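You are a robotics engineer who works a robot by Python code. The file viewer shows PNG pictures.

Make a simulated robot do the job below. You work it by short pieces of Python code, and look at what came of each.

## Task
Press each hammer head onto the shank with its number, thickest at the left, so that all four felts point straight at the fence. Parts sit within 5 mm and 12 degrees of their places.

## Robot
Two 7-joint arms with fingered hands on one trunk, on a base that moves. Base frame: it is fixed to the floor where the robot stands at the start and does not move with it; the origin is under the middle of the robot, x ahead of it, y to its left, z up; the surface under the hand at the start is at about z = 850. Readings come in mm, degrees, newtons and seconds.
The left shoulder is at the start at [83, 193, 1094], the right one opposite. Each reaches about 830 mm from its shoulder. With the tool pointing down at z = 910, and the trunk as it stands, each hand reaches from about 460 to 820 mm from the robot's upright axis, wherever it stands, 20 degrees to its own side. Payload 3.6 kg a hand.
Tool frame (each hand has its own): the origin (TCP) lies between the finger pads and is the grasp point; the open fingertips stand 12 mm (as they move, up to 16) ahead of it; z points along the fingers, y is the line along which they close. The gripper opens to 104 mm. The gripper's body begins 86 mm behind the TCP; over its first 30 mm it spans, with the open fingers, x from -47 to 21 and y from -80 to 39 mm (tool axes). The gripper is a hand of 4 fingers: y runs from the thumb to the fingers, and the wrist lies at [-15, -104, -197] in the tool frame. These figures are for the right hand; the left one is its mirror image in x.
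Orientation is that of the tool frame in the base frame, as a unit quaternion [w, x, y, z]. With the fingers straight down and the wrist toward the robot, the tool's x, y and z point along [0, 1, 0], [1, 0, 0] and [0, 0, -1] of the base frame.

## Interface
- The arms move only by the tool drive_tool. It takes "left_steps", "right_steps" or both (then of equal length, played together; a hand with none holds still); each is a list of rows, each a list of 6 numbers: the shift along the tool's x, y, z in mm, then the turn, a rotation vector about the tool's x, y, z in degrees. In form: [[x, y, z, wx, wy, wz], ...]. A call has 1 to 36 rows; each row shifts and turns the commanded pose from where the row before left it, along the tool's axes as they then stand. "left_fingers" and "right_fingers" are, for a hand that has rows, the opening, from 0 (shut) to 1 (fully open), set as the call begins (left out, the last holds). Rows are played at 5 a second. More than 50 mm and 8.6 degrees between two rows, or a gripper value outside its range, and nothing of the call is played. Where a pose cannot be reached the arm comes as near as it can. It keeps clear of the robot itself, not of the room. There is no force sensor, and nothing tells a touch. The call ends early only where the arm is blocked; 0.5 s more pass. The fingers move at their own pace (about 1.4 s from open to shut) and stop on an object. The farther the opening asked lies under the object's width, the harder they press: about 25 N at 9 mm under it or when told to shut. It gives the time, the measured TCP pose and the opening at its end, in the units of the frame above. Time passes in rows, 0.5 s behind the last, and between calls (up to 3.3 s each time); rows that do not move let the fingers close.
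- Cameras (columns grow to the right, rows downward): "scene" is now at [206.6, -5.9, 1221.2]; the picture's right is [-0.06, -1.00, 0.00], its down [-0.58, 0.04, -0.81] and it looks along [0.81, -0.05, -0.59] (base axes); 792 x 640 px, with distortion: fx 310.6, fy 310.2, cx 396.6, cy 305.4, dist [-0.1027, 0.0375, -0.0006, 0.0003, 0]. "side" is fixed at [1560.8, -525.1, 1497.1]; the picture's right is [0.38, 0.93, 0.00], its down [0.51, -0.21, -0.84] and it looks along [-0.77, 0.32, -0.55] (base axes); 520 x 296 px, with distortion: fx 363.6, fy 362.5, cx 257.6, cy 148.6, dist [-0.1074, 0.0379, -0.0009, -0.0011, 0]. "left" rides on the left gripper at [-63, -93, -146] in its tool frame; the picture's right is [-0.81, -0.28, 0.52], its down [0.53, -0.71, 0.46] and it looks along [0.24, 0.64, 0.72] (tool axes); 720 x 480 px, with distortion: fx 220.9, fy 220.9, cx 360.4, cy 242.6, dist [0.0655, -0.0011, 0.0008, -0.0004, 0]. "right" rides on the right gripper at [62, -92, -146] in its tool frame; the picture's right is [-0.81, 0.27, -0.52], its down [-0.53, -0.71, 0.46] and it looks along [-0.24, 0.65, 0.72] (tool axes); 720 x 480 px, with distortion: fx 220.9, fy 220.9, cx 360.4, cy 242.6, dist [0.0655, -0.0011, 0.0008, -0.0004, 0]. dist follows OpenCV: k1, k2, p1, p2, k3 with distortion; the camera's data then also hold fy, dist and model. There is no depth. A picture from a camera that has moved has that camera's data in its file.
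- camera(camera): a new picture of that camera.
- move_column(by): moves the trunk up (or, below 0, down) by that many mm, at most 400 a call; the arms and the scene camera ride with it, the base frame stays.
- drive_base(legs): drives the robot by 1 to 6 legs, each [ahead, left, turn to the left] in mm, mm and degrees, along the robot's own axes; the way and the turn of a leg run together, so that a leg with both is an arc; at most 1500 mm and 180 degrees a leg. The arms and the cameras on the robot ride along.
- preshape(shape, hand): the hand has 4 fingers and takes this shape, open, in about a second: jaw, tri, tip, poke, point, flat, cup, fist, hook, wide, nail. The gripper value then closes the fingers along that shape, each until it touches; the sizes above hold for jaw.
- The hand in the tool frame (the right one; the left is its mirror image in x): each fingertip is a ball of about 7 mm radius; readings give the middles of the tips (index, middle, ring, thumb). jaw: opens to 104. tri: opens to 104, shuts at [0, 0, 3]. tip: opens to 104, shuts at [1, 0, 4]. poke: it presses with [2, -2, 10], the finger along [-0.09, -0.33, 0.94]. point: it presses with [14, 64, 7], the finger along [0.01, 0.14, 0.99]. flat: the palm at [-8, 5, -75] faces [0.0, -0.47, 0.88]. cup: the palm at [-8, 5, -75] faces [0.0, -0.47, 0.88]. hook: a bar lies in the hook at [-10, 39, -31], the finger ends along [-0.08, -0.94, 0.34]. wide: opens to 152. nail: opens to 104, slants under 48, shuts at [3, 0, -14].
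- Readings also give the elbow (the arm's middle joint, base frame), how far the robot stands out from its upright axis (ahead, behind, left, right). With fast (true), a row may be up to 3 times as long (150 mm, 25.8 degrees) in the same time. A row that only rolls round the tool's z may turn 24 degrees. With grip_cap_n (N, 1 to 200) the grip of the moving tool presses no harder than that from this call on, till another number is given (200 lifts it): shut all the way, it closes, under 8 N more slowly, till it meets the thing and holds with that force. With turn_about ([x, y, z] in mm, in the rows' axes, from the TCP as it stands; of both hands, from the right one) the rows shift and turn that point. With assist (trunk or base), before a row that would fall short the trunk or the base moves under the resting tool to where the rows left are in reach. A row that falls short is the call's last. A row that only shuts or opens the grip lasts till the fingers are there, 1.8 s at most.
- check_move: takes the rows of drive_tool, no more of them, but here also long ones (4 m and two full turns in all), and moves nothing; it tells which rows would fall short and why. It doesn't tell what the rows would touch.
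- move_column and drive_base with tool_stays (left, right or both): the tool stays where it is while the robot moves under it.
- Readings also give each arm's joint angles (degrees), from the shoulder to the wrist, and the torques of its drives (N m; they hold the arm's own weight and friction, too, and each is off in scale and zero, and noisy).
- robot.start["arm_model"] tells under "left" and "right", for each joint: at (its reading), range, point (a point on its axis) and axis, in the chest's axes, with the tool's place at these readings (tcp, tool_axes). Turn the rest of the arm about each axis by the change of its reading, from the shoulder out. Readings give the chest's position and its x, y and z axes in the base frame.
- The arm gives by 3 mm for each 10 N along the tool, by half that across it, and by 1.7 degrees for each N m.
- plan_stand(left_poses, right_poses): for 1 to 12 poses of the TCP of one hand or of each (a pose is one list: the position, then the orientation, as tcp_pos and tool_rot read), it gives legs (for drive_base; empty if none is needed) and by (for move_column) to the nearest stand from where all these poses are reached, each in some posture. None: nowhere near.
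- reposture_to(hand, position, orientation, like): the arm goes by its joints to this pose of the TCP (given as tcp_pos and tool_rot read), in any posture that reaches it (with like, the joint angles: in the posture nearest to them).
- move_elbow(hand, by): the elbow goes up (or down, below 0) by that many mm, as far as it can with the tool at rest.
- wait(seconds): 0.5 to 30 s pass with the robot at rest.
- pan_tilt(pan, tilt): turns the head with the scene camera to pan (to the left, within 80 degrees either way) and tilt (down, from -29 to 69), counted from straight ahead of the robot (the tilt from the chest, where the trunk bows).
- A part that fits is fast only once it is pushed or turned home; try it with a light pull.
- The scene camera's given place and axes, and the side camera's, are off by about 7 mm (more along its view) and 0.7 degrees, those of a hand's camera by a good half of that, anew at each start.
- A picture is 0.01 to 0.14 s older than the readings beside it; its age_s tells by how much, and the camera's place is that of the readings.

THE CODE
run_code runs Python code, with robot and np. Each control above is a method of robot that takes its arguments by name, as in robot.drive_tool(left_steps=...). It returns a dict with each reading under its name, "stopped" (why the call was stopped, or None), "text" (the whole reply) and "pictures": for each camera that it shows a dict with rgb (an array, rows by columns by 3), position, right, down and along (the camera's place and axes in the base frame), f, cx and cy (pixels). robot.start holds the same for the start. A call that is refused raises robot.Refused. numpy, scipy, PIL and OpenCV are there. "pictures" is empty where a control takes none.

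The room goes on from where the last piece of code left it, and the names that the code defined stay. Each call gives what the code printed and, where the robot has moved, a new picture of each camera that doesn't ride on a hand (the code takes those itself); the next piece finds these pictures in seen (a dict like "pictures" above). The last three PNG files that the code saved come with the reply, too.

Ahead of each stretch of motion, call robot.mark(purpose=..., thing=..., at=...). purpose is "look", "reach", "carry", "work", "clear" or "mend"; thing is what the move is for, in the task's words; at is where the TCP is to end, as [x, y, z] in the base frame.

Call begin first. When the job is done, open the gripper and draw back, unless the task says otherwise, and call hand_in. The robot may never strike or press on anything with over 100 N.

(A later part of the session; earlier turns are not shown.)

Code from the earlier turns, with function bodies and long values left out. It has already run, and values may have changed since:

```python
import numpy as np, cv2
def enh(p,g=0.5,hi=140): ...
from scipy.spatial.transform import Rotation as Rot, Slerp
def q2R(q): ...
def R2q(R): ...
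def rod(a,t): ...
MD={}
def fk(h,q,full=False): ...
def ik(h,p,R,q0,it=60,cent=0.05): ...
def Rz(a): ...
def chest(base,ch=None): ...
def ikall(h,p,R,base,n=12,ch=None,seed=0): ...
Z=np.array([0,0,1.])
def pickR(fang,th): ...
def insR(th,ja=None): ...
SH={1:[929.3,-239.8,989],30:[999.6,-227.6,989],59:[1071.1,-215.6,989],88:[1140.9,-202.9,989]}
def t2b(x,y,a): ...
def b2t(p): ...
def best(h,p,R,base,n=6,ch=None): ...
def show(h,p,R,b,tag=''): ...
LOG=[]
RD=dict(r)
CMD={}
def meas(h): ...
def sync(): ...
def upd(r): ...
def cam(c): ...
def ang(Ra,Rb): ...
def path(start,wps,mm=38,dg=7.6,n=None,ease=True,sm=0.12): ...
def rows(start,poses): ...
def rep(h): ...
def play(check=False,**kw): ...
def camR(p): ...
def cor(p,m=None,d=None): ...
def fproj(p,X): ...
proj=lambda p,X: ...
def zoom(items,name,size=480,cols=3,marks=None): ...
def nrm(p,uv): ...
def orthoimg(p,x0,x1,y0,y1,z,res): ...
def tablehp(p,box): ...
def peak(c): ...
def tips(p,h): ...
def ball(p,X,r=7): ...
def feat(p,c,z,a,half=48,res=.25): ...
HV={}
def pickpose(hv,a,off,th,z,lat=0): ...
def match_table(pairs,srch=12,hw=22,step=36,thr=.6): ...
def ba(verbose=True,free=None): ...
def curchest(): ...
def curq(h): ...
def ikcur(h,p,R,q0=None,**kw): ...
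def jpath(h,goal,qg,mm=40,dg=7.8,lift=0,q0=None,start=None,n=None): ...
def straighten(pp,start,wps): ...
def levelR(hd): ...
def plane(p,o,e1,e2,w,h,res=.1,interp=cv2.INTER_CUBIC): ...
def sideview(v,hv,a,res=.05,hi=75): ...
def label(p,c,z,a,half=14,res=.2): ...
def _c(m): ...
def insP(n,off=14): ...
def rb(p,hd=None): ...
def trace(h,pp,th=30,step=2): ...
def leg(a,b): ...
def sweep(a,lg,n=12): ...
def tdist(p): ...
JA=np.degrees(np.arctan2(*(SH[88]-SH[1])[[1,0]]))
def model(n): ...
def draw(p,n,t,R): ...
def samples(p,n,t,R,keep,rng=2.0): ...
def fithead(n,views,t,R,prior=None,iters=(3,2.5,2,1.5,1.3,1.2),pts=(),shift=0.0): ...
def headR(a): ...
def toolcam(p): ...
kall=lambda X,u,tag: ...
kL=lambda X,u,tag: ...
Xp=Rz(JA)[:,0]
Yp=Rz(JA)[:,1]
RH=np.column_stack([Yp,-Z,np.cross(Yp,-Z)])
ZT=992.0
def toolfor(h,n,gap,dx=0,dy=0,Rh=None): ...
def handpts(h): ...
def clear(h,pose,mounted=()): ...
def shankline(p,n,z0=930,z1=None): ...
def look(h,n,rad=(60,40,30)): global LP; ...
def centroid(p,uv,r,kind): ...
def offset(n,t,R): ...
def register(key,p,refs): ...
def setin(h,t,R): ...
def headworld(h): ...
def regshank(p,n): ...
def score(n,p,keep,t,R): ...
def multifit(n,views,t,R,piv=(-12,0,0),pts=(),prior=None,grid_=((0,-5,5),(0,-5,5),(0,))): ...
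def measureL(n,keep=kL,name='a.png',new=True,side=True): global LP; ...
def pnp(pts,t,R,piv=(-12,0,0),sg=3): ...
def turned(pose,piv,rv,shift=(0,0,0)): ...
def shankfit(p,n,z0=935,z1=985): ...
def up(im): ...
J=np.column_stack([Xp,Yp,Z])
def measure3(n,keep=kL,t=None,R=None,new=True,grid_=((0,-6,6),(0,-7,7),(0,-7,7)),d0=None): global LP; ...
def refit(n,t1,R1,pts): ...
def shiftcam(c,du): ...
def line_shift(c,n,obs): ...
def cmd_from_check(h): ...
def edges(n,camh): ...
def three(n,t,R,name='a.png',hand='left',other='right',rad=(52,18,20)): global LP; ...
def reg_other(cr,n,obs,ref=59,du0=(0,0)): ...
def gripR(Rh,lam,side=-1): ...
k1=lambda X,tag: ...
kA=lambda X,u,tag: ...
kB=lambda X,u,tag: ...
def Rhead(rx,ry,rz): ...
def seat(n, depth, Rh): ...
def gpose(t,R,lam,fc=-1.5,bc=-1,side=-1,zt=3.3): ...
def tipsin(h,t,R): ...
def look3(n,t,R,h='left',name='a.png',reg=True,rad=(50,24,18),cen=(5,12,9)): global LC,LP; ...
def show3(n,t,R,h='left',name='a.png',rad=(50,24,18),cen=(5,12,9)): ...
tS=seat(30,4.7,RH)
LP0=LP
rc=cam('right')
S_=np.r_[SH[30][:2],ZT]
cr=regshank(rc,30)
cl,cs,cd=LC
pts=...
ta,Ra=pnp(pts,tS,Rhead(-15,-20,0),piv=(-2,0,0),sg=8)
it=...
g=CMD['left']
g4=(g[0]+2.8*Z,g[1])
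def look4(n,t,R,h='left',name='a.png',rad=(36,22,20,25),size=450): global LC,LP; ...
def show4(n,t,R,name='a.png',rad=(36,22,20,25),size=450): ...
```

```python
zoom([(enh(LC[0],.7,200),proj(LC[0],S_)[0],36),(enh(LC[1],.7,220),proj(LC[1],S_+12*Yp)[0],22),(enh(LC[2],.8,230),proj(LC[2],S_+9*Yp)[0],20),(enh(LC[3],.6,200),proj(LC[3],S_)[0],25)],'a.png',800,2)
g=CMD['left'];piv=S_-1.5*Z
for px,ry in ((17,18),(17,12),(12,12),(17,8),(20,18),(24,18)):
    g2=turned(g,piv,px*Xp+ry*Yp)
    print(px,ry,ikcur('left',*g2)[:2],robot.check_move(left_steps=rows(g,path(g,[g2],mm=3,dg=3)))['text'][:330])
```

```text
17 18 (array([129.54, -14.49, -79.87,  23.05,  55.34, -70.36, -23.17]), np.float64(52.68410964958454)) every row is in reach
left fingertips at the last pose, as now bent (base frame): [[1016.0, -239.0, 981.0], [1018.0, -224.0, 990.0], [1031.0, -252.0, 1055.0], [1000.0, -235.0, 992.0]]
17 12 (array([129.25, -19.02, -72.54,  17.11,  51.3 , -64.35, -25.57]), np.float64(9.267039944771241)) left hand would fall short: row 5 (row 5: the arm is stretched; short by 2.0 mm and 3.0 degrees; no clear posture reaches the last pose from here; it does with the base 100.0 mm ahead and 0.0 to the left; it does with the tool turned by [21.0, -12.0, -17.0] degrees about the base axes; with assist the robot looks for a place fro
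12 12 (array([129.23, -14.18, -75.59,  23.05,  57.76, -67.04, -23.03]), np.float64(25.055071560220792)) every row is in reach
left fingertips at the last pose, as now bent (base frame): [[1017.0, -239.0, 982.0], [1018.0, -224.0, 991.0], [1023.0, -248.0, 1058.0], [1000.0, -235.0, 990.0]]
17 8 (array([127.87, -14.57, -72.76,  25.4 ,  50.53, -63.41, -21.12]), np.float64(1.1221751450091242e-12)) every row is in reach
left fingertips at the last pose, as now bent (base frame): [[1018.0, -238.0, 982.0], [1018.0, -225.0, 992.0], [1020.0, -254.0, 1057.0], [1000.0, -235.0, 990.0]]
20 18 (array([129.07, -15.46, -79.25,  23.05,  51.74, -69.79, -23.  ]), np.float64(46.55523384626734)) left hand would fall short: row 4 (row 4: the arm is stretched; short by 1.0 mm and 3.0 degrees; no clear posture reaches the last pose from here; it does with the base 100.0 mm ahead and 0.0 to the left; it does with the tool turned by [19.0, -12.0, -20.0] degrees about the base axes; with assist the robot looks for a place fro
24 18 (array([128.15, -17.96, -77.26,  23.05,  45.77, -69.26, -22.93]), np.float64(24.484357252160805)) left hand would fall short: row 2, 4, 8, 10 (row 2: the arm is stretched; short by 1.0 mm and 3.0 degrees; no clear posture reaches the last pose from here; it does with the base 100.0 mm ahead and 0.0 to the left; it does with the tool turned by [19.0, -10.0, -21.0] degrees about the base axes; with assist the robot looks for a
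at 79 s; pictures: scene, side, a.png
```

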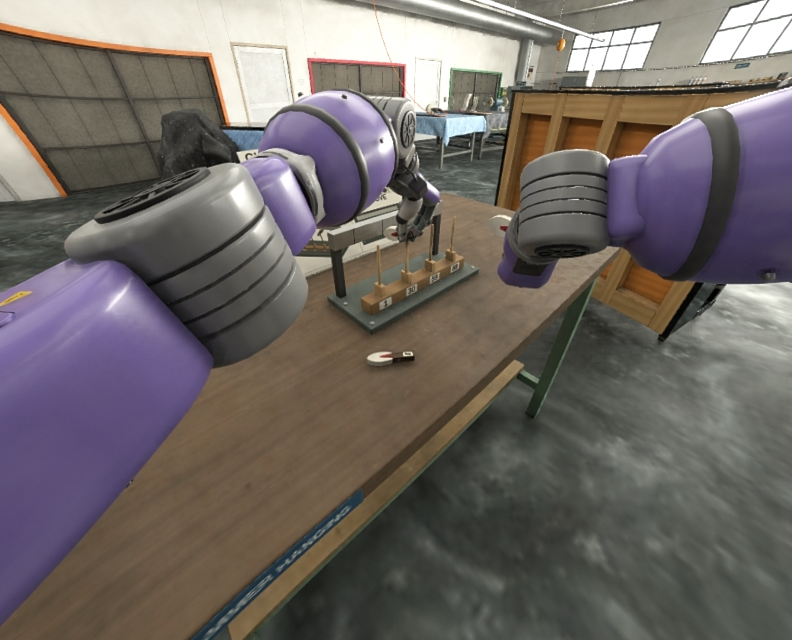

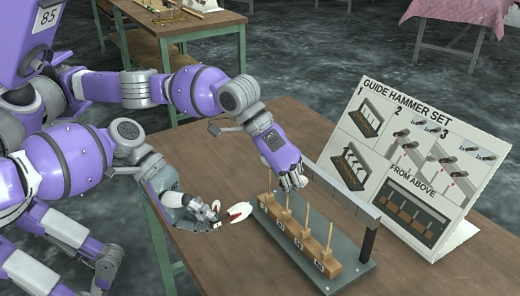

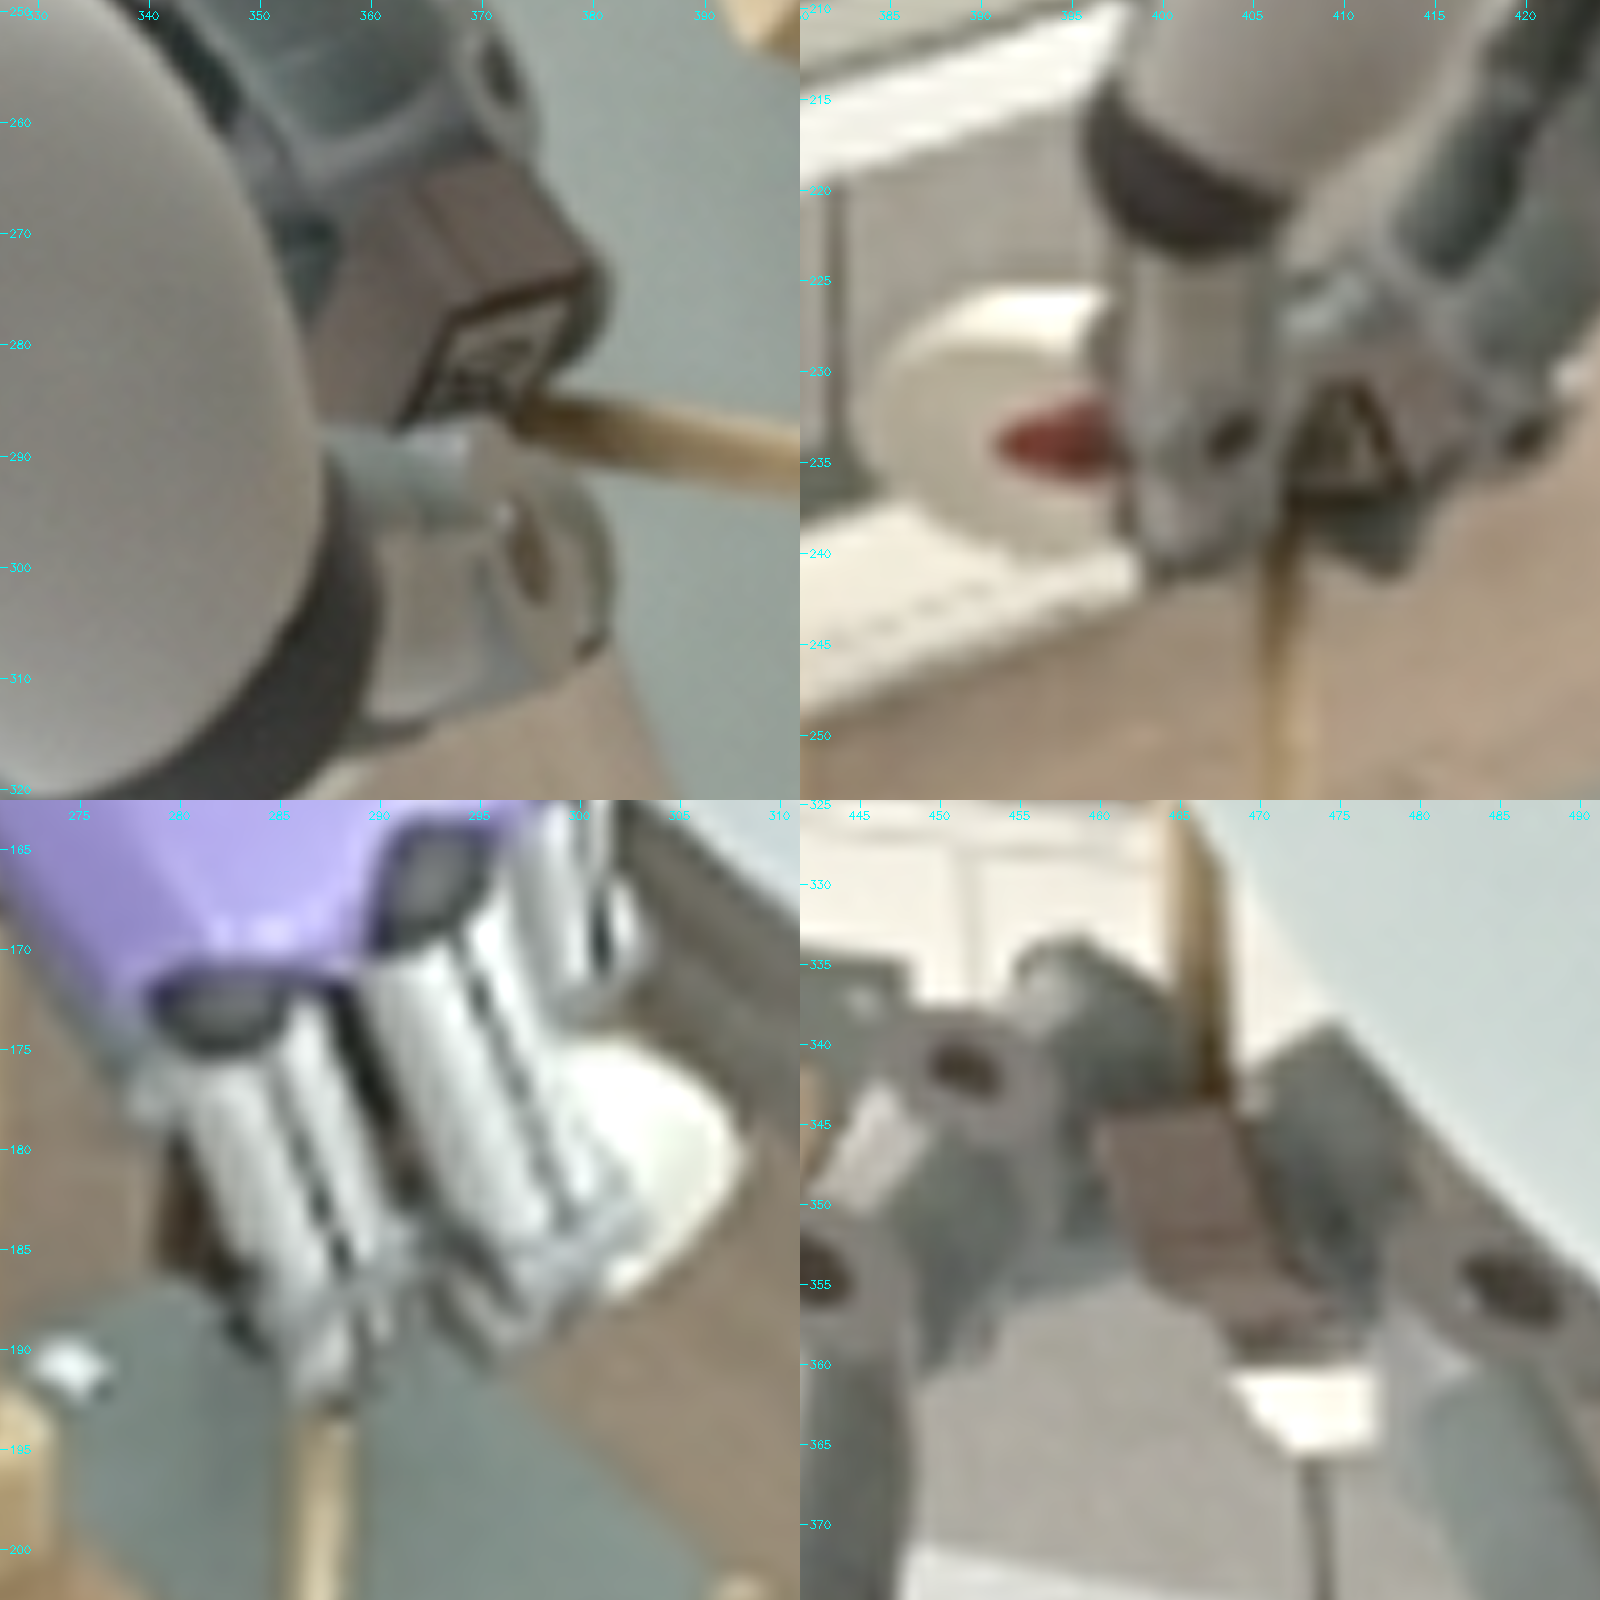

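```python
g=CMD['left'];piv=S_-1.5*Z
g2=turned(g,piv,16*Xp+10*Yp,shift=-0.5*Z)
pp=path(g,[g2],mm=3,dg=3)
print(ikcur('left',*g2)[:2]);play(left=pp,check=True)
ok='every row' in robot.check_move(left_steps=rows(g,pp))['text']
if ok:
    robot.mark(purpose='mend',thing='hammer head 30',at=[float(x) for x in g2[0]])
    r=play(left=pp,grip_cap_n=6)
    tb=seat(30,4.3,Rhead(-1,-9,2));Rb=Rhead(-1,-9,2)
    print(RD['left_fingertips']);print(tipsin('left',tb,Rb))
    look4(30,tb,Rb)
```

```text
(array([130.29, -21.11, -71.97,  11.12,  54.27, -60.79, -28.37]), np.float64(3.0877701241884856))
every row is in reach
left fingertips at the last pose, as now bent (base frame): [[1018.0, -239.0, 981.0], [1018.0, -225.0, 991.0], [1022.0, -253.0, 1056.0], [1000.0, -235.0, 989.0]]
t 80.8 rows 8 stopped None chest [628.6, -806.9, 1097.2]
left tcp [1009.3 -237.2  989.1] err [-0.49 -1.31 -1.56] ang 2.63 gap 4.9 q [132.0, -20.0, -82.0, 12.0, 67.0, -60.0, -28.0] elbow [716.9, -515.0, 1132.4] tips [-8.3, 6.4, 3.6] [0.7, -8.6, 3.5] tq [14.29, -0.32, -0.56, -0.19, 0.21, 0.03, -0.04]
[[-8.3, 6.4, 3.6], [8.2, 10.5, 3.8], [24.9, -5.1, -64.4], [0.7, -8.6, 3.5]]
[[ -9.07  13.82  -2.49]
 [  4.31   5.92  -9.38]
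 [-22.37 -60.76 -13.44]
 [ -1.72   4.24  10.17]]
at 81 s; pictures: scene, side, a.png
```

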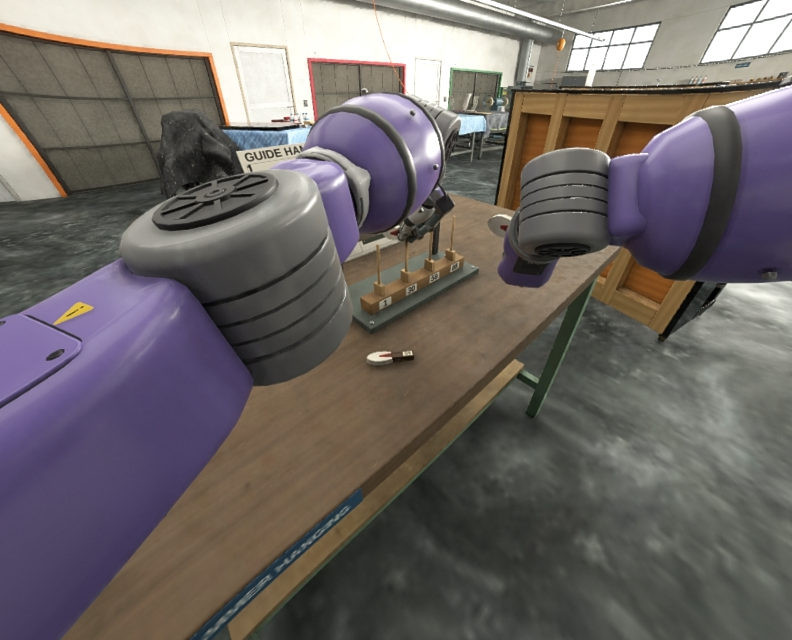

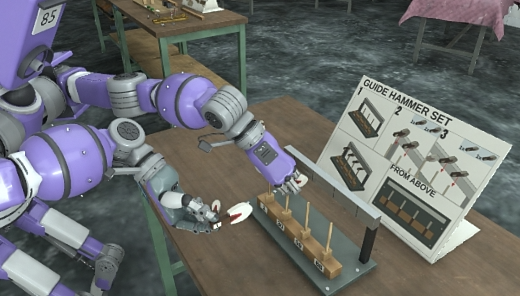

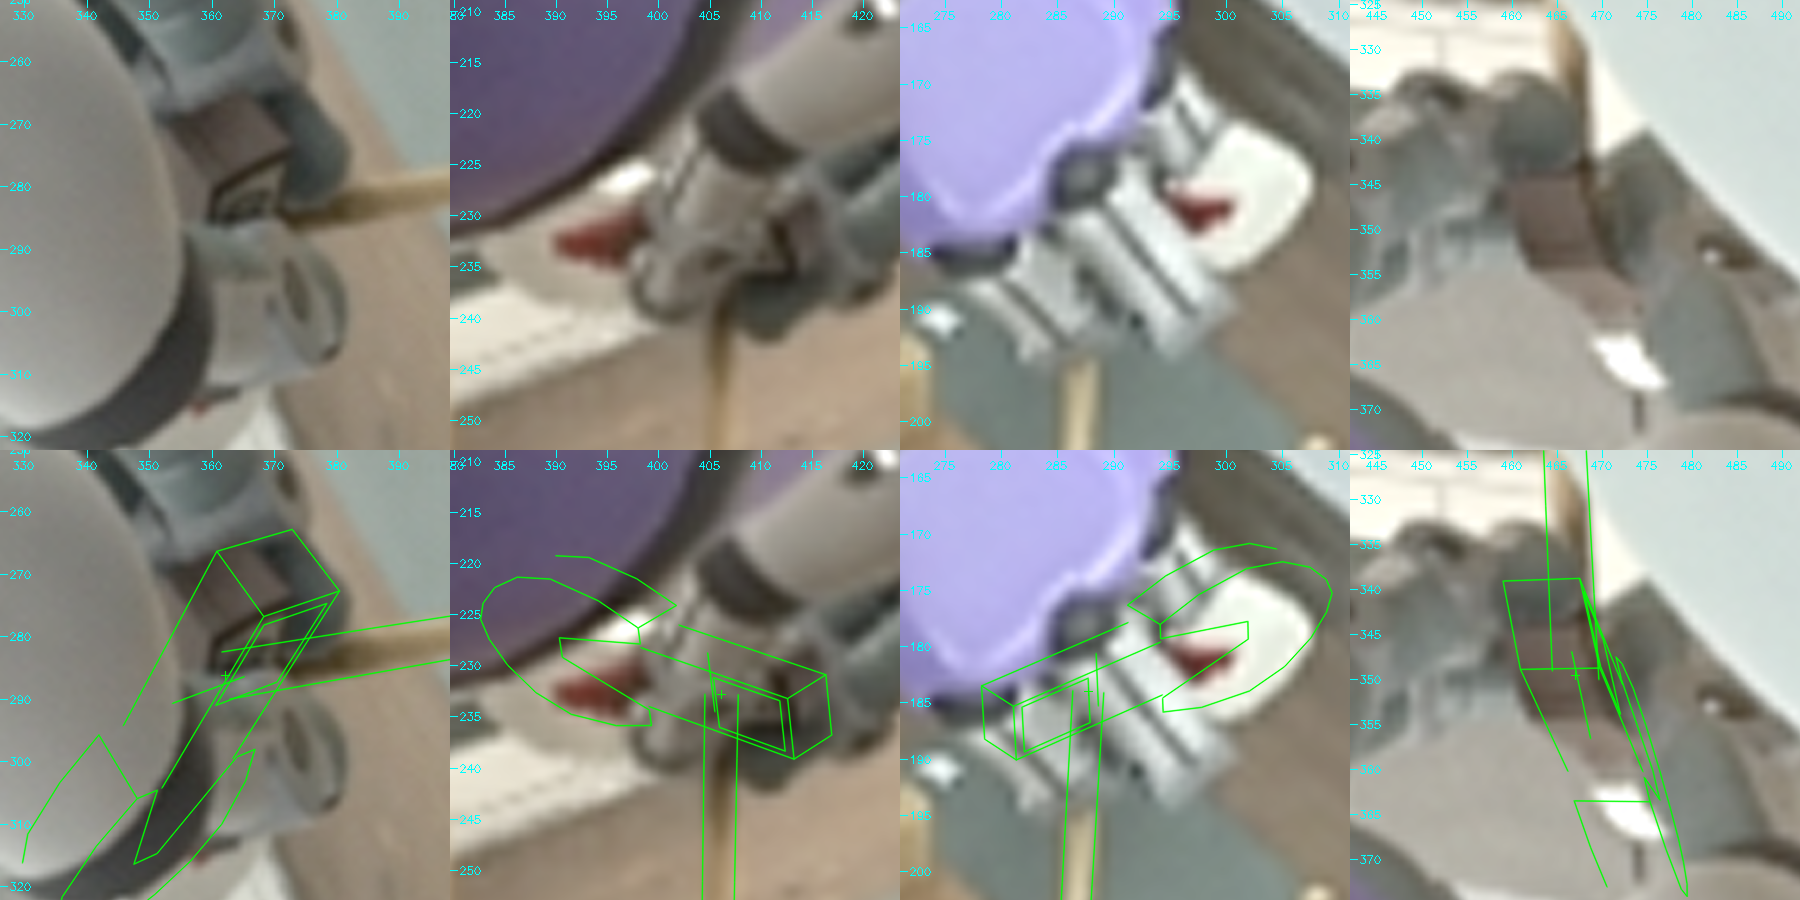

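```python
LCb=LC
g=CMD['left']
r=play(left=[g,g],left_fingers=0.14)
print(RD['left_fingertips'])
Rb=Rhead(-14,-11,2);tb=seat(30,4.0,Rb);print(tipsin('left',tb,Rb))
look4(30,tb,Rb)
```

```text
t 82.5 rows 2 stopped None chest [628.4, -806.7, 1097.2]
left tcp [1008.8 -237.2  987.8] err [-0.99 -1.31 -2.86] ang 2.67 gap 13.5 q [131.0, -20.0, -82.0, 12.0, 67.0, -60.0, -28.0] elbow [716.9, -515.0, 1132.4] tips [-9.3, 14.2, 4.0] [-0.5, -15.6, 3.1] tq [16.49, -0.05, -0.58, -0.39, -0.06, 0.96, -0.06]
[[-9.3, 14.2, 4.0], [8.5, 15.0, 4.9], [25.1, -6.7, -55.3], [-0.5, -15.6, 3.1]]
[[ -5.85  20.05  -8.28]
 [  6.58   8.05 -12.72]
 [-28.62 -47.87 -10.66]
 [ -1.99   3.43  17.71]]
at 82 s; pictures: scene, side, a.png
```

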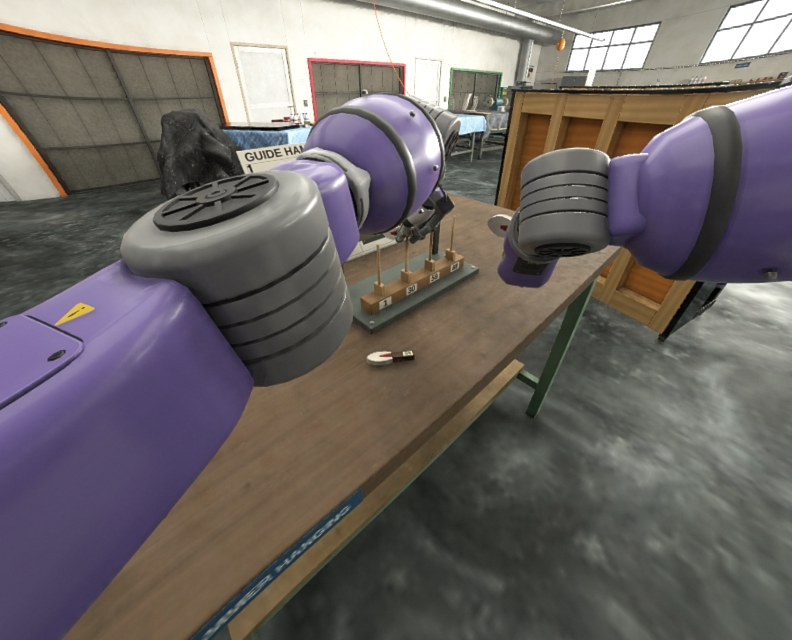

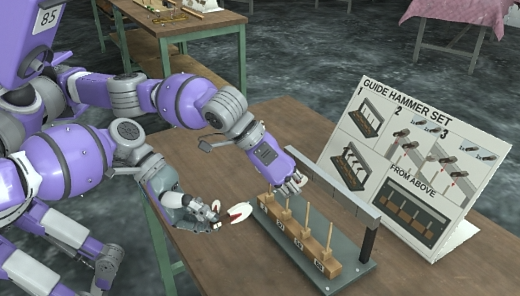

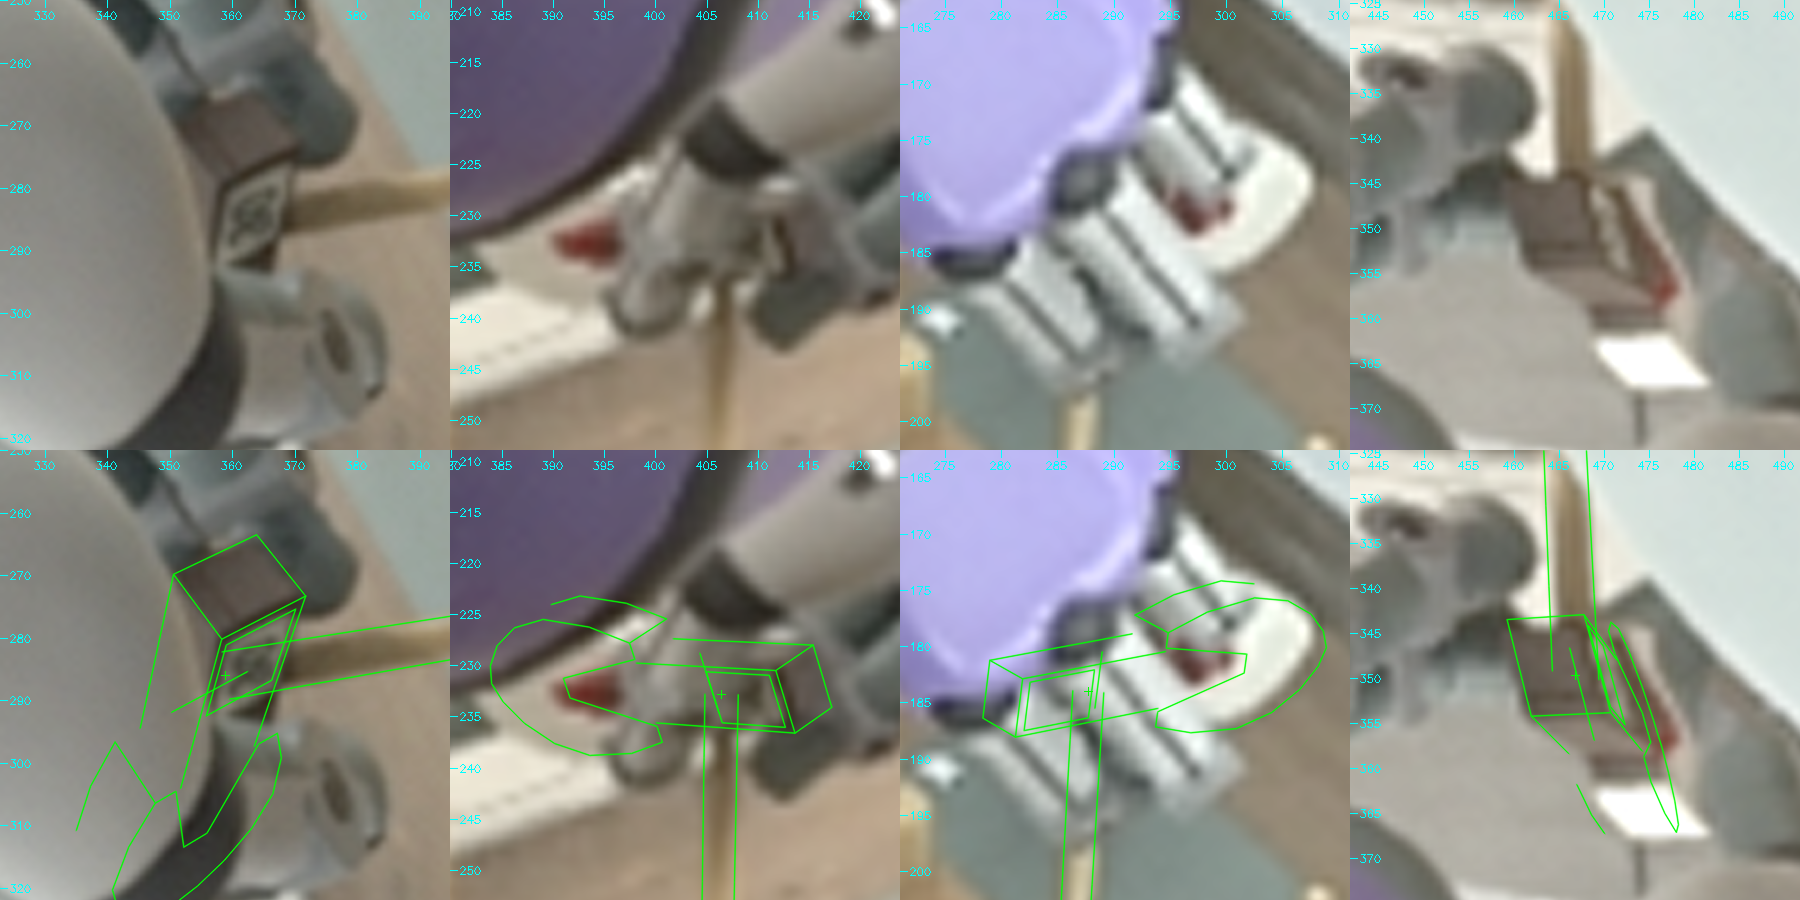

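```python
zoom([(enh(LC[0],.7,200),proj(LC[0],S_)[0],36),(enh(LC[1],.7,220),proj(LC[1],S_+12*Yp)[0],22),(enh(LC[2],.8,230),proj(LC[2],S_+9*Yp)[0],20),(enh(LC[3],.6,200),proj(LC[3],S_)[0],25)],'a.png',800,2)
cands=[]
for p in LOG:
    if p['name'] in('left','right'):
        c=cor(p)
        for n in (1,59,88):
            X=np.r_[SH[n][:2],ZT];d=(X-c['position'])@c['along'];u=proj(c,X)[0]
            if d>20 and 20<u[0]<700 and 20<u[1]<460 and np.degrees(np.arccos(d/np.linalg.norm(X-c['position'])))<65:
                cands.append((d,n,p,u))
cands.sort(key=lambda x:x[0]);seenk=set();it=[]
for d,n,p,u in cands:
    k=(n,round(p['rd']['time']))
    if k in seenk: continue
    seenk.add(k);it.append((enh(cor(p),.8,220),u,12));print(round(d),n,p['name'],p['rd']['time'],u.round())
    if len(it)==8:break
zoom(it,'b.png',400,4)
```

```text
132 1 left 77.9 [400. 386.]
133 1 left 78.8 [396. 386.]
133 1 left 52.6 [387. 225.]
133 1 left 53.5 [390. 228.]
135 1 left 51.6 [385. 225.]
136 1 left 76.7 [403. 387.]
138 1 left 50.5 [384. 218.]
138 1 left 82.5 [404. 383.]
at 82 s; pictures: a.png, b.png
```

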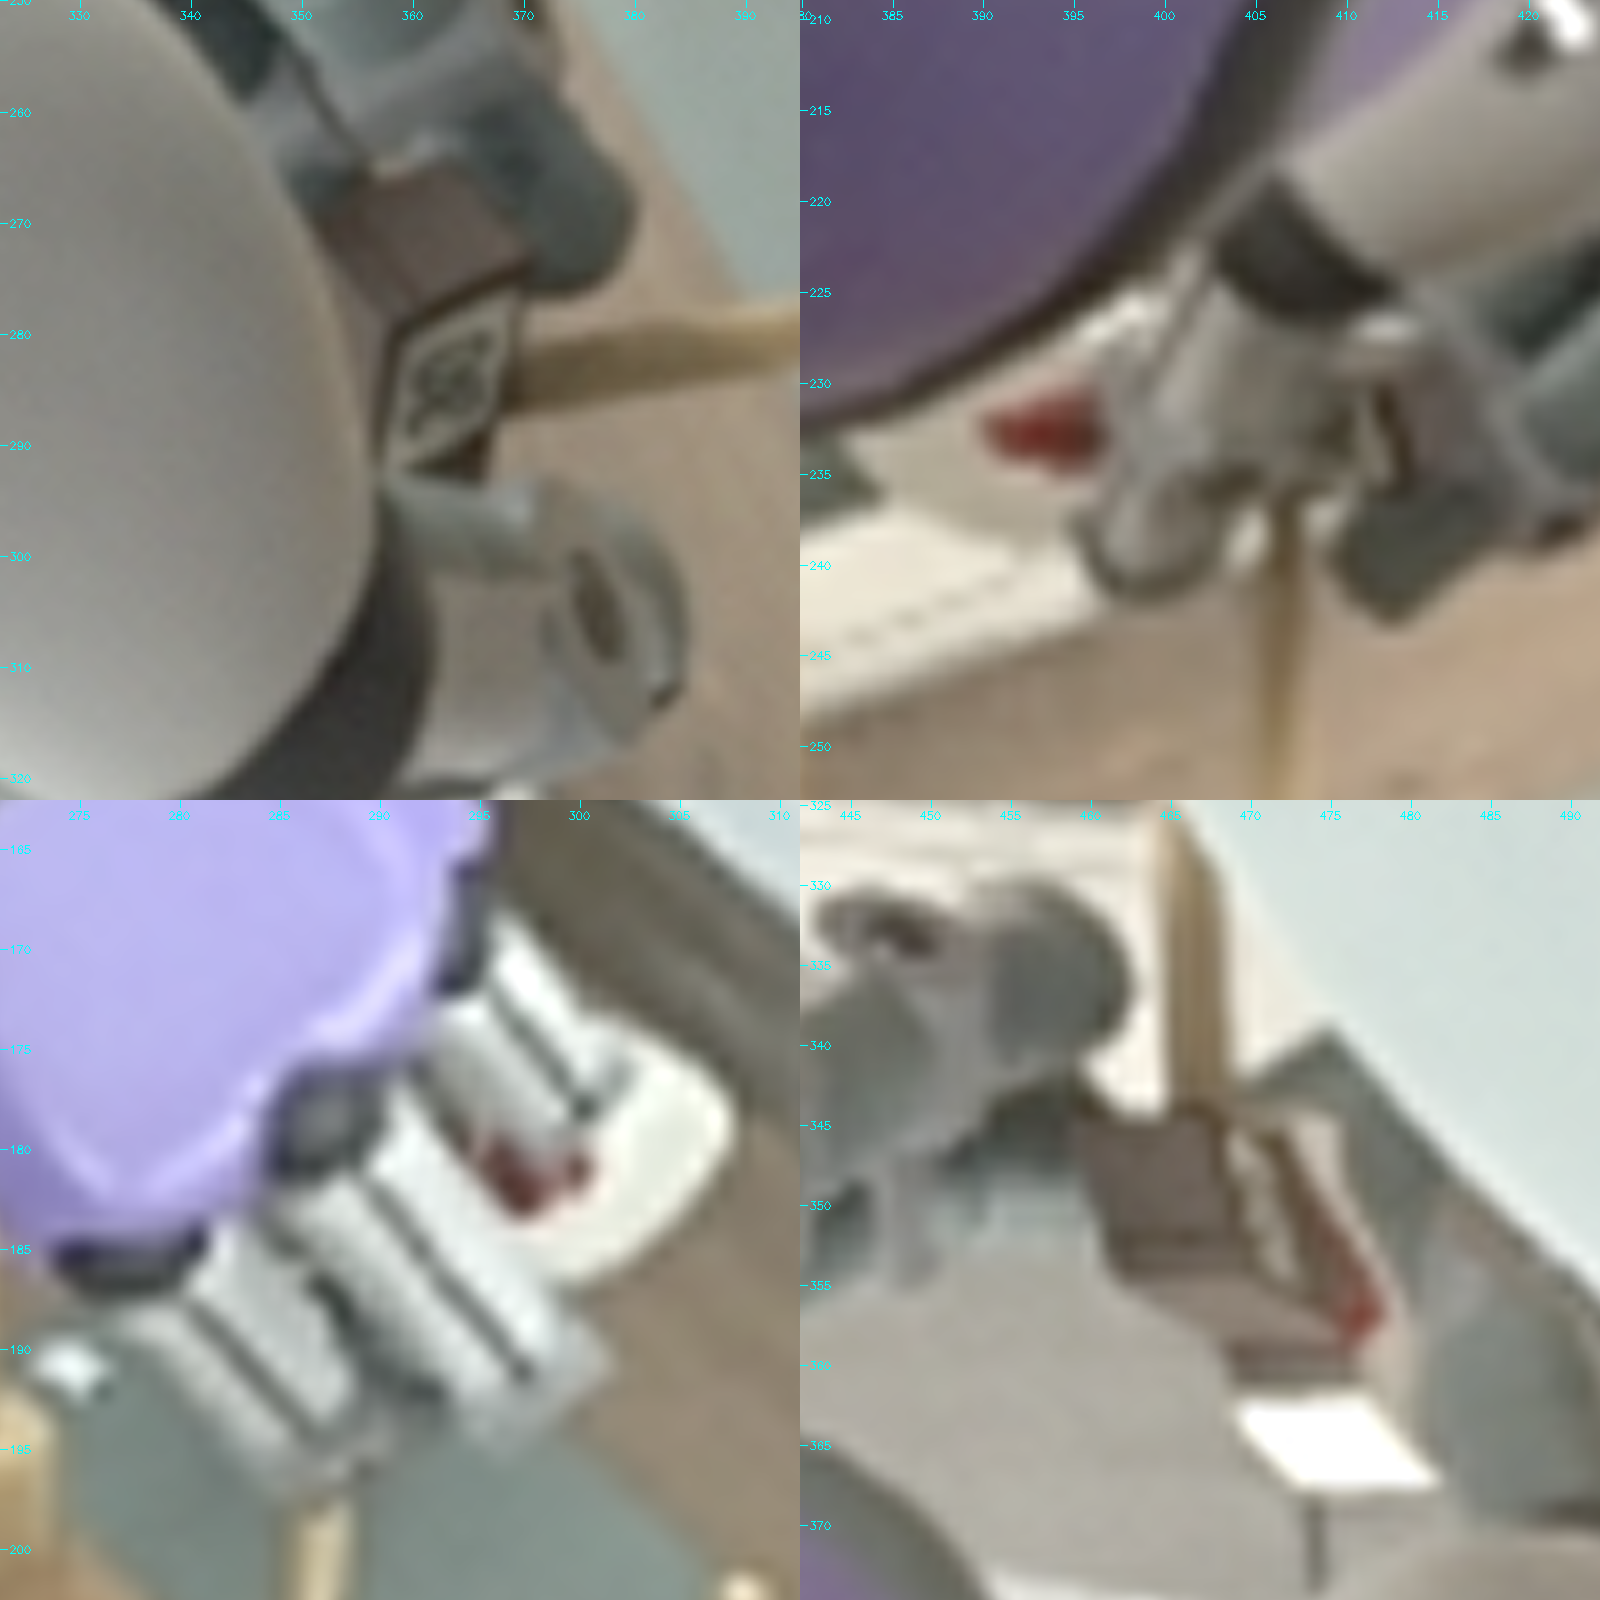

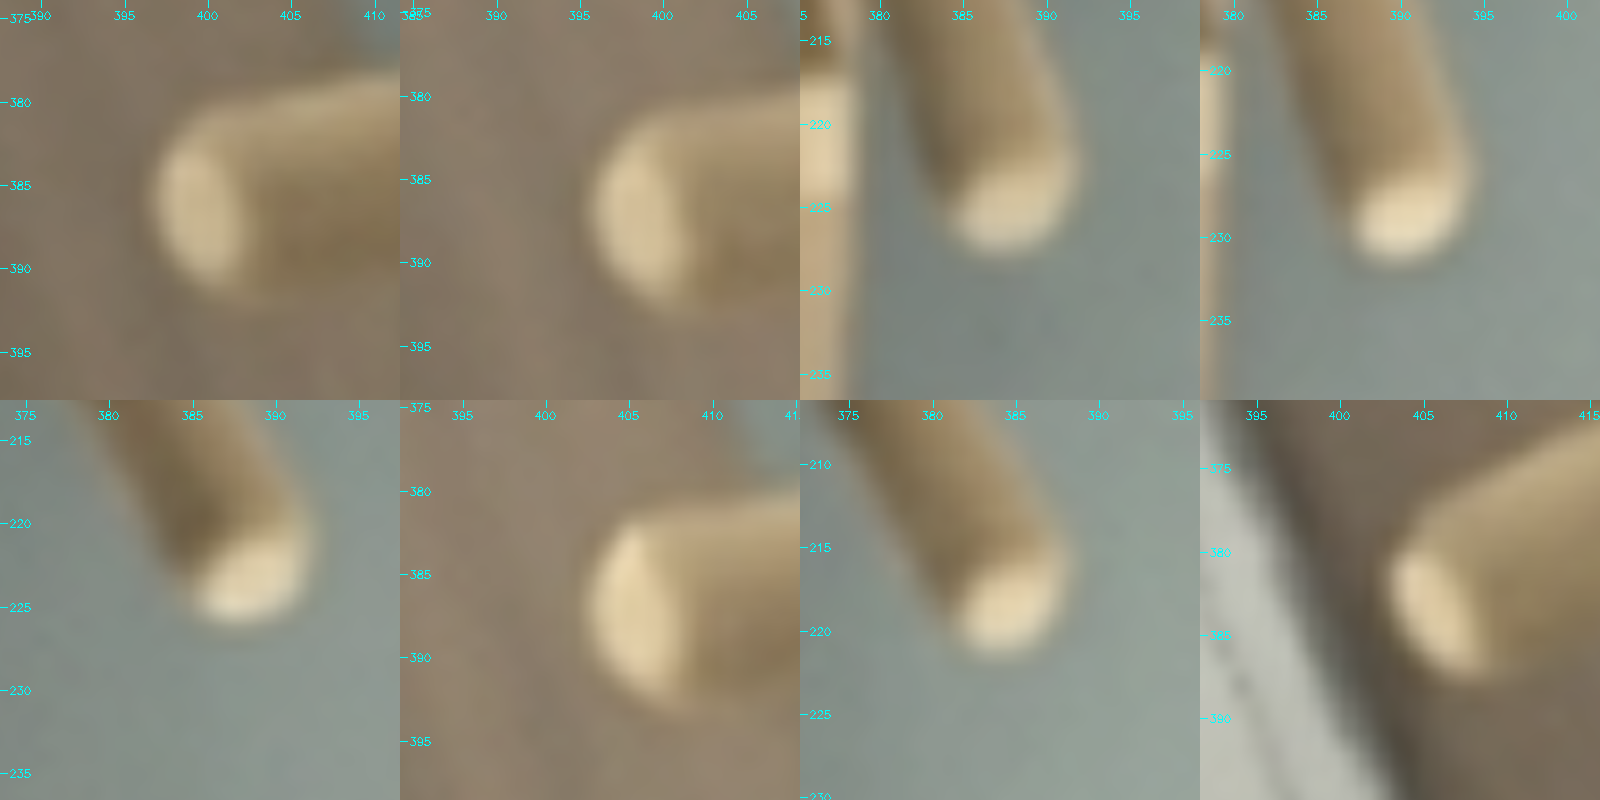

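```python
cl,cs,cd,cr=LC
def regline(c,n,obs): return shiftcam(c,[line_shift(c,n,obs),0])
cr2=regline(cr,30,[(466.6,336),(466.8,342)]);cd2=regline(cd,30,[(287.3,199)])
print(cr2['cx']-cr['cx'],cd2['cx']-cd['cx'])
pts=[(cl,(-24,-6,-5),(350.7,269.9),.6),(cl,(-24,-6,5),(357.7,279.6),.5),(cl,(-24,6,5),(370.5,273.1),.5),(cl,(-24,6,-5),(363.8,264.8),.7),
(cr2,(-24,6,-5),(458.9,345.0),.6),(cr2,(-24,6,5),(468.2,344.4),.6),(cr2,(-24,-6,-5),(461.8,354.7),.6),(cr2,(-24,-6,5),(471.0,354.2),.7),
(cr2,(12,-9.9,-5),(469.0,362.5),.7),(cr2,(12,-9.9,5),(477.1,362.1),.7),
(cs,(-24,-6,5),(412.1,230.0),.6),(cs,(-24,6,5),(414.0,235.9),.6),(cs,(34,0,5),(390.0,232.7),.5),(cd2,(34,0,-5),(300.6,181.0),.7)]
tb,Rb=pnp(pts,tb,Rb,piv=(-2,0,0),sg=8)
def swing(R):
    b=-R[:,1];ax=np.cross(b,Z);s=np.linalg.norm(ax);Q=Rot.from_rotvec(ax/max(s,1e-9)*np.arcsin(s)).as_matrix();f=Q@R[:,0]
    return np.degrees(np.arcsin(s)),np.degrees(np.arctan2(-f@Xp,f@Yp)),np.degrees(Rot.from_matrix(Q).as_rotvec())@J
offset(30,tb,Rb);print('shank top in head frame',Rb.T@(S_-tb),'tilt,twist,righting',swing(Rb))
for c,X,uv,s in pts: print(c['name'],X,(fproj(c,np.array(X)@Rb.T+tb)[0]-uv).round(1))
print(tipsin('left',tb,Rb))
LC=[cl,cs,cd2,cr2];show4(30,tb,Rb)
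```

```text
0.42426047251501586 0.4729665254179167
pnp rms 0.71
mouth dX -0.89 dY 1.14 gap -3.93 | rot about X -14.2 Y -9.3 Z 5.7
shank top in head frame [-2.16  2.66 -1.32] tilt,twist,righting (np.float64(16.966654116086033), np.float64(5.707921115758616), array([13.71, 10.  ,  0.  ]))
left (-24, -6, -5) [-1.  -0.1]
left (-24, -6, 5) [-0.4  0.2]
left (-24, 6, 5) [0.5 0.1]
left (-24, 6, -5) [-0.6 -1. ]
right (-24, 6, -5) [ 0.8 -1.1]
right (-24, 6, 5) [-0.  -0.9]
right (-24, -6, -5) [ 0.4 -0. ]
right (-24, -6, 5) [-0.   0.2]
right (12, -9.9, -5) [ 0.1 -0.3]
right (12, -9.9, 5) [0.3 0. ]
scene (-24, -6, 5) [-0.2  0. ]
scene (-24, 6, 5) [-0.3  0.3]
scene (34, 0, 5) [ 0.  -0.1]
side (34, 0, -5) [ 0.5 -0.4]
[[ -6.33  20.52  -9.72]
 [  5.83   8.47 -14.73]
 [-28.93 -47.49  -9.14]
 [ -0.67   4.47  16.3 ]]
at 82 s; pictures: a.png
```

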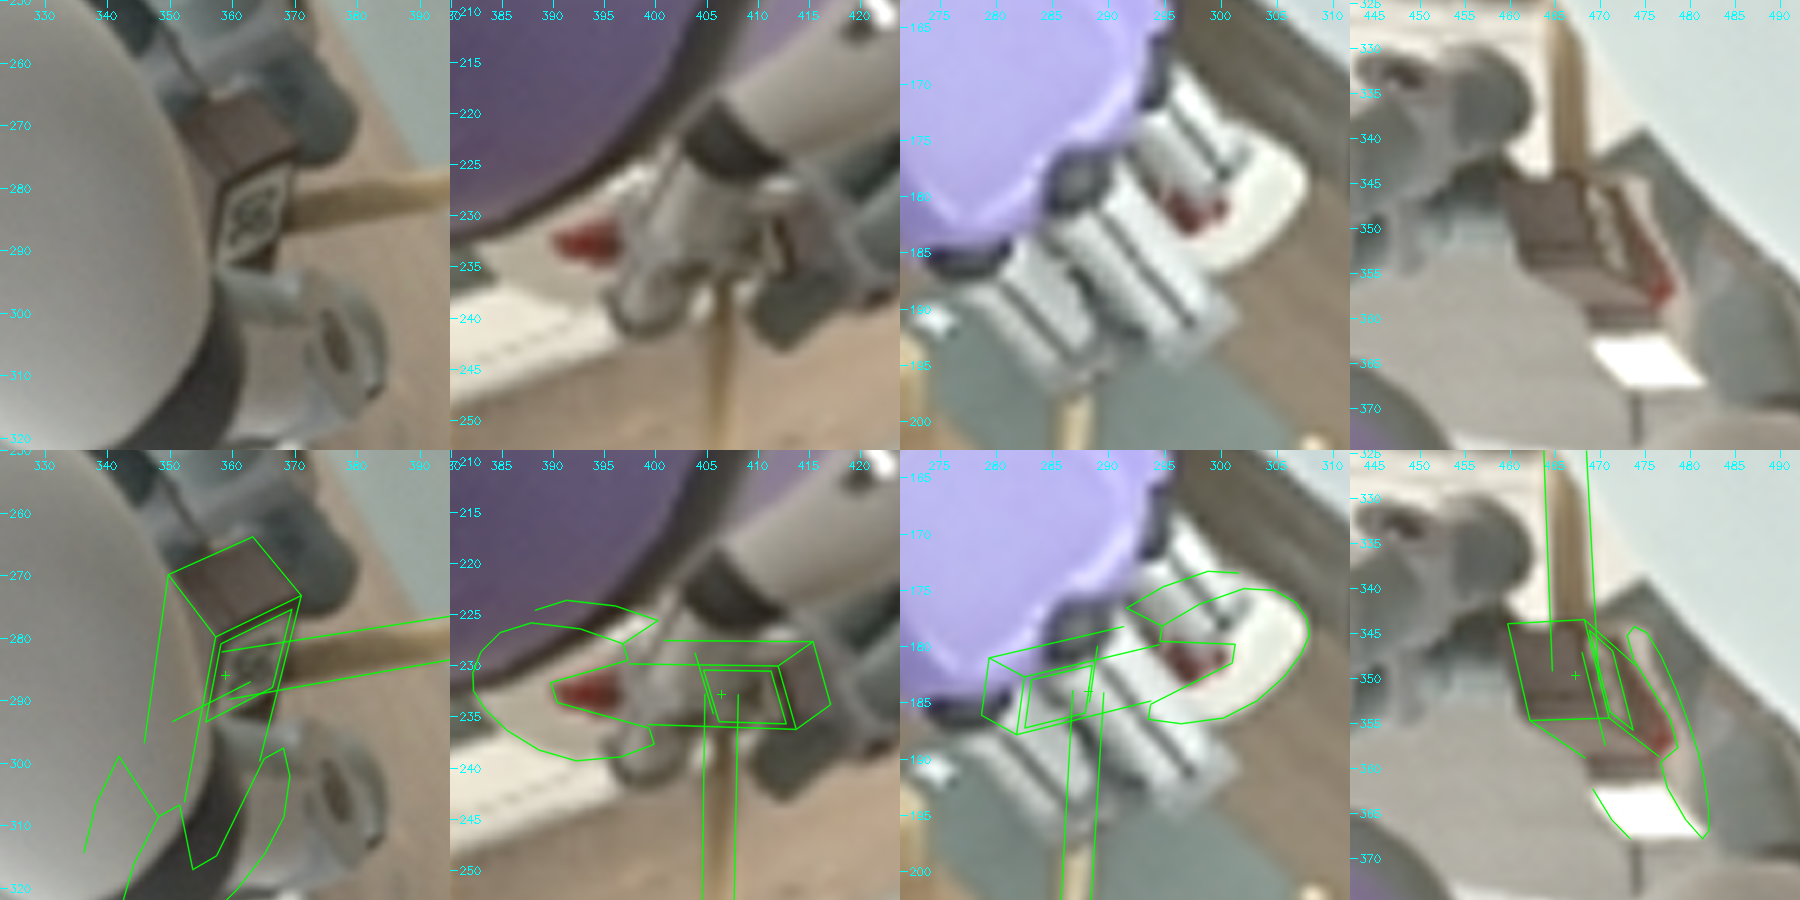

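```python
for h in('left','right'): print(MD[h]['rg'].tolist())
print({n:b2t(SH[n])[:2].round() for n in SH})
TH_AX=np.array([0,.574,.819])
def thumbR(yhd,off=0):
    # attitude with the thumb (nearly) vertical; tool y leans toward heading yhd (table/jig degrees); off>0 keeps the hand less rolled
    u=Rz(JA+yhd)[:,0];a=np.radians(35-off);y=u*np.cos(a)-Z*np.sin(a);z=-u*np.sin(a)-Z*np.cos(a)
    return np.column_stack([np.cross(y,z),y,z])
print(thumbR(0)@TH_AX)
S1=np.r_[SH[1][:2],ZT];S30=np.r_[SH[30][:2],ZT]
ch=None
import itertools
print('stand | L grip30 lam0 | L thumb30 y0,y45,y90 | L thumb1 y0,y45,y90| R ins1 th30')
for x,a in [(102,51),(160,51),(160,60),(220,51),(220,60),(220,70),(280,55),(280,65),(340,60),(340,70),(400,70)]:
    b=t2b(x,-315,a)
    o=[best('left',S30+4*Z,gripR(RH,0),b)]+[best('left',S30+14*Z,thumbR(y),b) for y in(0,45,90)]+[best('left',S1+14*Z,thumbR(y),b) for y in(0,45,90)]+[best('right',S1-14*Yp,insR(30),b)]
    print((x,a),' | '.join(o))
```

```text
[[-66.0, 170.0], [-23.0, 147.0], [-147.0, 147.0], [2.0, 144.0], [-164.0, 164.0], [-115.0, 115.0], [-172.0, 172.0]]
[[-66.0, 170.0], [-23.0, 147.0], [-147.0, 147.0], [2.0, 144.0], [-164.0, 164.0], [-115.0, 115.0], [-172.0, 172.0]]
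{1: array([554., 229.]), 30: array([624., 229.]), 59: array([695., 229.]), 88: array([764., 229.])}
[ 0.  0. -1.]
stand | L grip30 lam0 | L thumb30 y0,y45,y90 | L thumb1 y0,y45,y90| R ins1 th30
(102, 51)   --    |   --    |   --    |   --    |   --    |   --    |   --    |  22/505
(160, 51)   --    |   --    |   --    |   --    |   --    |   --    |   --    |  18/499
(160, 60)   --    |   --    |   --    |   --    |   --    |   --    |   --    |  11/467
(220, 51)  35/556 |   --    |   --    |   --    |   --    |   --    |  15/585 |  15/501
(220, 60)  19/588 |   --    |   --    |   --    |   --    |   --    |   --    |   xx   
(220, 70)   --    |   --    |   --    |   --    |   --    |   --    |   --    |   5/434
(280, 55)  36/528 |   --    |   --    |   --    |   4/578 |  16/575 |  17/557 |   9/496
(280, 65)  26/564 |   --    |   --    |   --    |   --    |   --    |  15/593 |   xx   
(340, 60)  36/507 |   --    |   --    |  16/582 |  12/554 |  16/553 |  17/536 |   xx   
(340, 70)  30/543 |   --    |   --    |   --    |  12/590 |   1/589 |  17/572 |   xx   
(400, 70)  36/508 |  10/597 |   2/595 |  17/578 |  15/552 |   xx    |  18/536 |   xx
at 82 s; pictures: none, as the robot has not moved
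```

```python
gB=gpose(tb,Rb,4,fc=-2.0,bc=-2)
fA=-18.5;pA=pickpose(HV['A'],fA,-35.5,30,861,1.5);print(pA[0],HV['A'])
for x,a in [(200,51),(220,48),(230,51),(240,48),(250,51),(260,48),(280,50)]:
    b=t2b(x,-315,a)
    print((x,a),'grip',best('left',*gB,b),'upright',best('left',S30+4*Z,gripR(Rhead(6,8,0),4),b),'thumb30 off18',[best('left',S30+14*Z,thumbR(y,18),b) for y in(0,45,90)],'set1',best('left',S1+4*Z,gripR(RH,0),b),'Rstay',best('right',*meas('right'),b),'A',best('left',*pA,b,n=10))
```

```text
[509.57 -89.1  861.  ] [ 545.13 -102.58  860.75]
(200, 51) grip  37/557 upright  27/572 thumb30 off18 ['  --   ', '  --   ', '  --   '] set1  35/521 Rstay  15/322 A  43/566
(220, 48) grip  39/533 upright  29/546 thumb30 off18 [' 18/597', ' 25/579', ' 21/586'] set1  35/497 Rstay  15/327 A  42/566
(230, 51) grip  40/537 upright  30/549 thumb30 off18 ['  --   ', ' 25/581', ' 21/589'] set1  36/501 Rstay  13/313 A  41/571
(240, 48) grip  39/520 upright  30/531 thumb30 off18 [' 19/582', ' 27/563', ' 20/570'] set1  36/485 Rstay  14/322 A  40/571
(250, 51) grip  39/524 upright  31/534 thumb30 off18 [' 20/586', ' 25/566', ' 21/573'] set1  36/488 Rstay  12/309 A  40/575
(260, 48) grip  39/507 upright  30/516 thumb30 off18 [' 21/568', ' 29/548', ' 20/554'] set1  36/472 Rstay  13/318 A  39/576
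(280, 50) grip  40/502 upright  31/509 thumb30 off18 [' 22/560', ' 29/540', ' 20/545'] set1  36/467 Rstay  12/309 A  38/583
at 82 s; pictures: none, as the robot has not moved
```

```python
CMD['left']=cmd_from_check('left') if False else CMD['left']
g=CMD['left']
Rup=gripR(Rhead(0,-3,4),26)
up=(S30+np.array([0,0,40.])-6*Yp,Rup)
pp=[g]+path(g,[(g[0]+18*Z,turned(g,g[0],-3*Xp-3*Yp)[1]),up],mm=9,dg=4.5)
play(left=pp,check=True)
for p,R in pp: print(((np.array([[-9.3,22,4],[8.5,22,4.9],[-.5,-23,3]])@R.T+p-tb)@Rb).round(0).tolist())
robot.mark(purpose='clear',thing='hammer head 30',at=[float(x) for x in up[0]])
r=play(left=pp,left_fingers=.32,grip_cap_n=200)
look4(30,tb,Rb)
```

```text
every row is in reach
left fingertips at the last pose, as now bent (base frame): [[1025.0, -243.0, 1025.0], [1021.0, -227.0, 1031.0], [998.0, -242.0, 1091.0], [994.0, -242.0, 1027.0]]
[[-5.0, 20.0, -19.0], [6.0, 8.0, -23.0], [-1.0, -1.0, 22.0]]
[[-7.0, 16.0, -20.0], [5.0, 3.0, -24.0], [-2.0, -5.0, 21.0]]
[[-10.0, 7.0, -21.0], [3.0, -6.0, -25.0], [-4.0, -13.0, 20.0]]
[[-13.0, -2.0, -23.0], [-0.0, -14.0, -26.0], [-7.0, -20.0, 19.0]]
[[-17.0, -10.0, -25.0], [-4.0, -22.0, -27.0], [-10.0, -26.0, 18.0]]
[[-21.0, -19.0, -27.0], [-7.0, -30.0, -28.0], [-14.0, -31.0, 17.0]]
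[[-23.0, -23.0, -27.0], [-9.0, -34.0, -29.0], [-16.0, -34.0, 17.0]]
t 84.8 rows 7 stopped None chest [628.2, -806.8, 1097.6]
left tcp [1008.2 -239.  1031.3] err [-2.53  1.77 -0.7 ] ang 2.72 gap 31.4 q [135.0, -5.0, -85.0, 34.0, 77.0, -58.0, -10.0] elbow [660.5, -459.3, 1151.9] tips [-9.2, 23.6, 4.8] [0.0, -23.8, 2.3] tq [17.46, 0.83, 2.02, -0.69, -0.13, 1.04, -0.1]
at 85 s; pictures: scene, side, a.png
```

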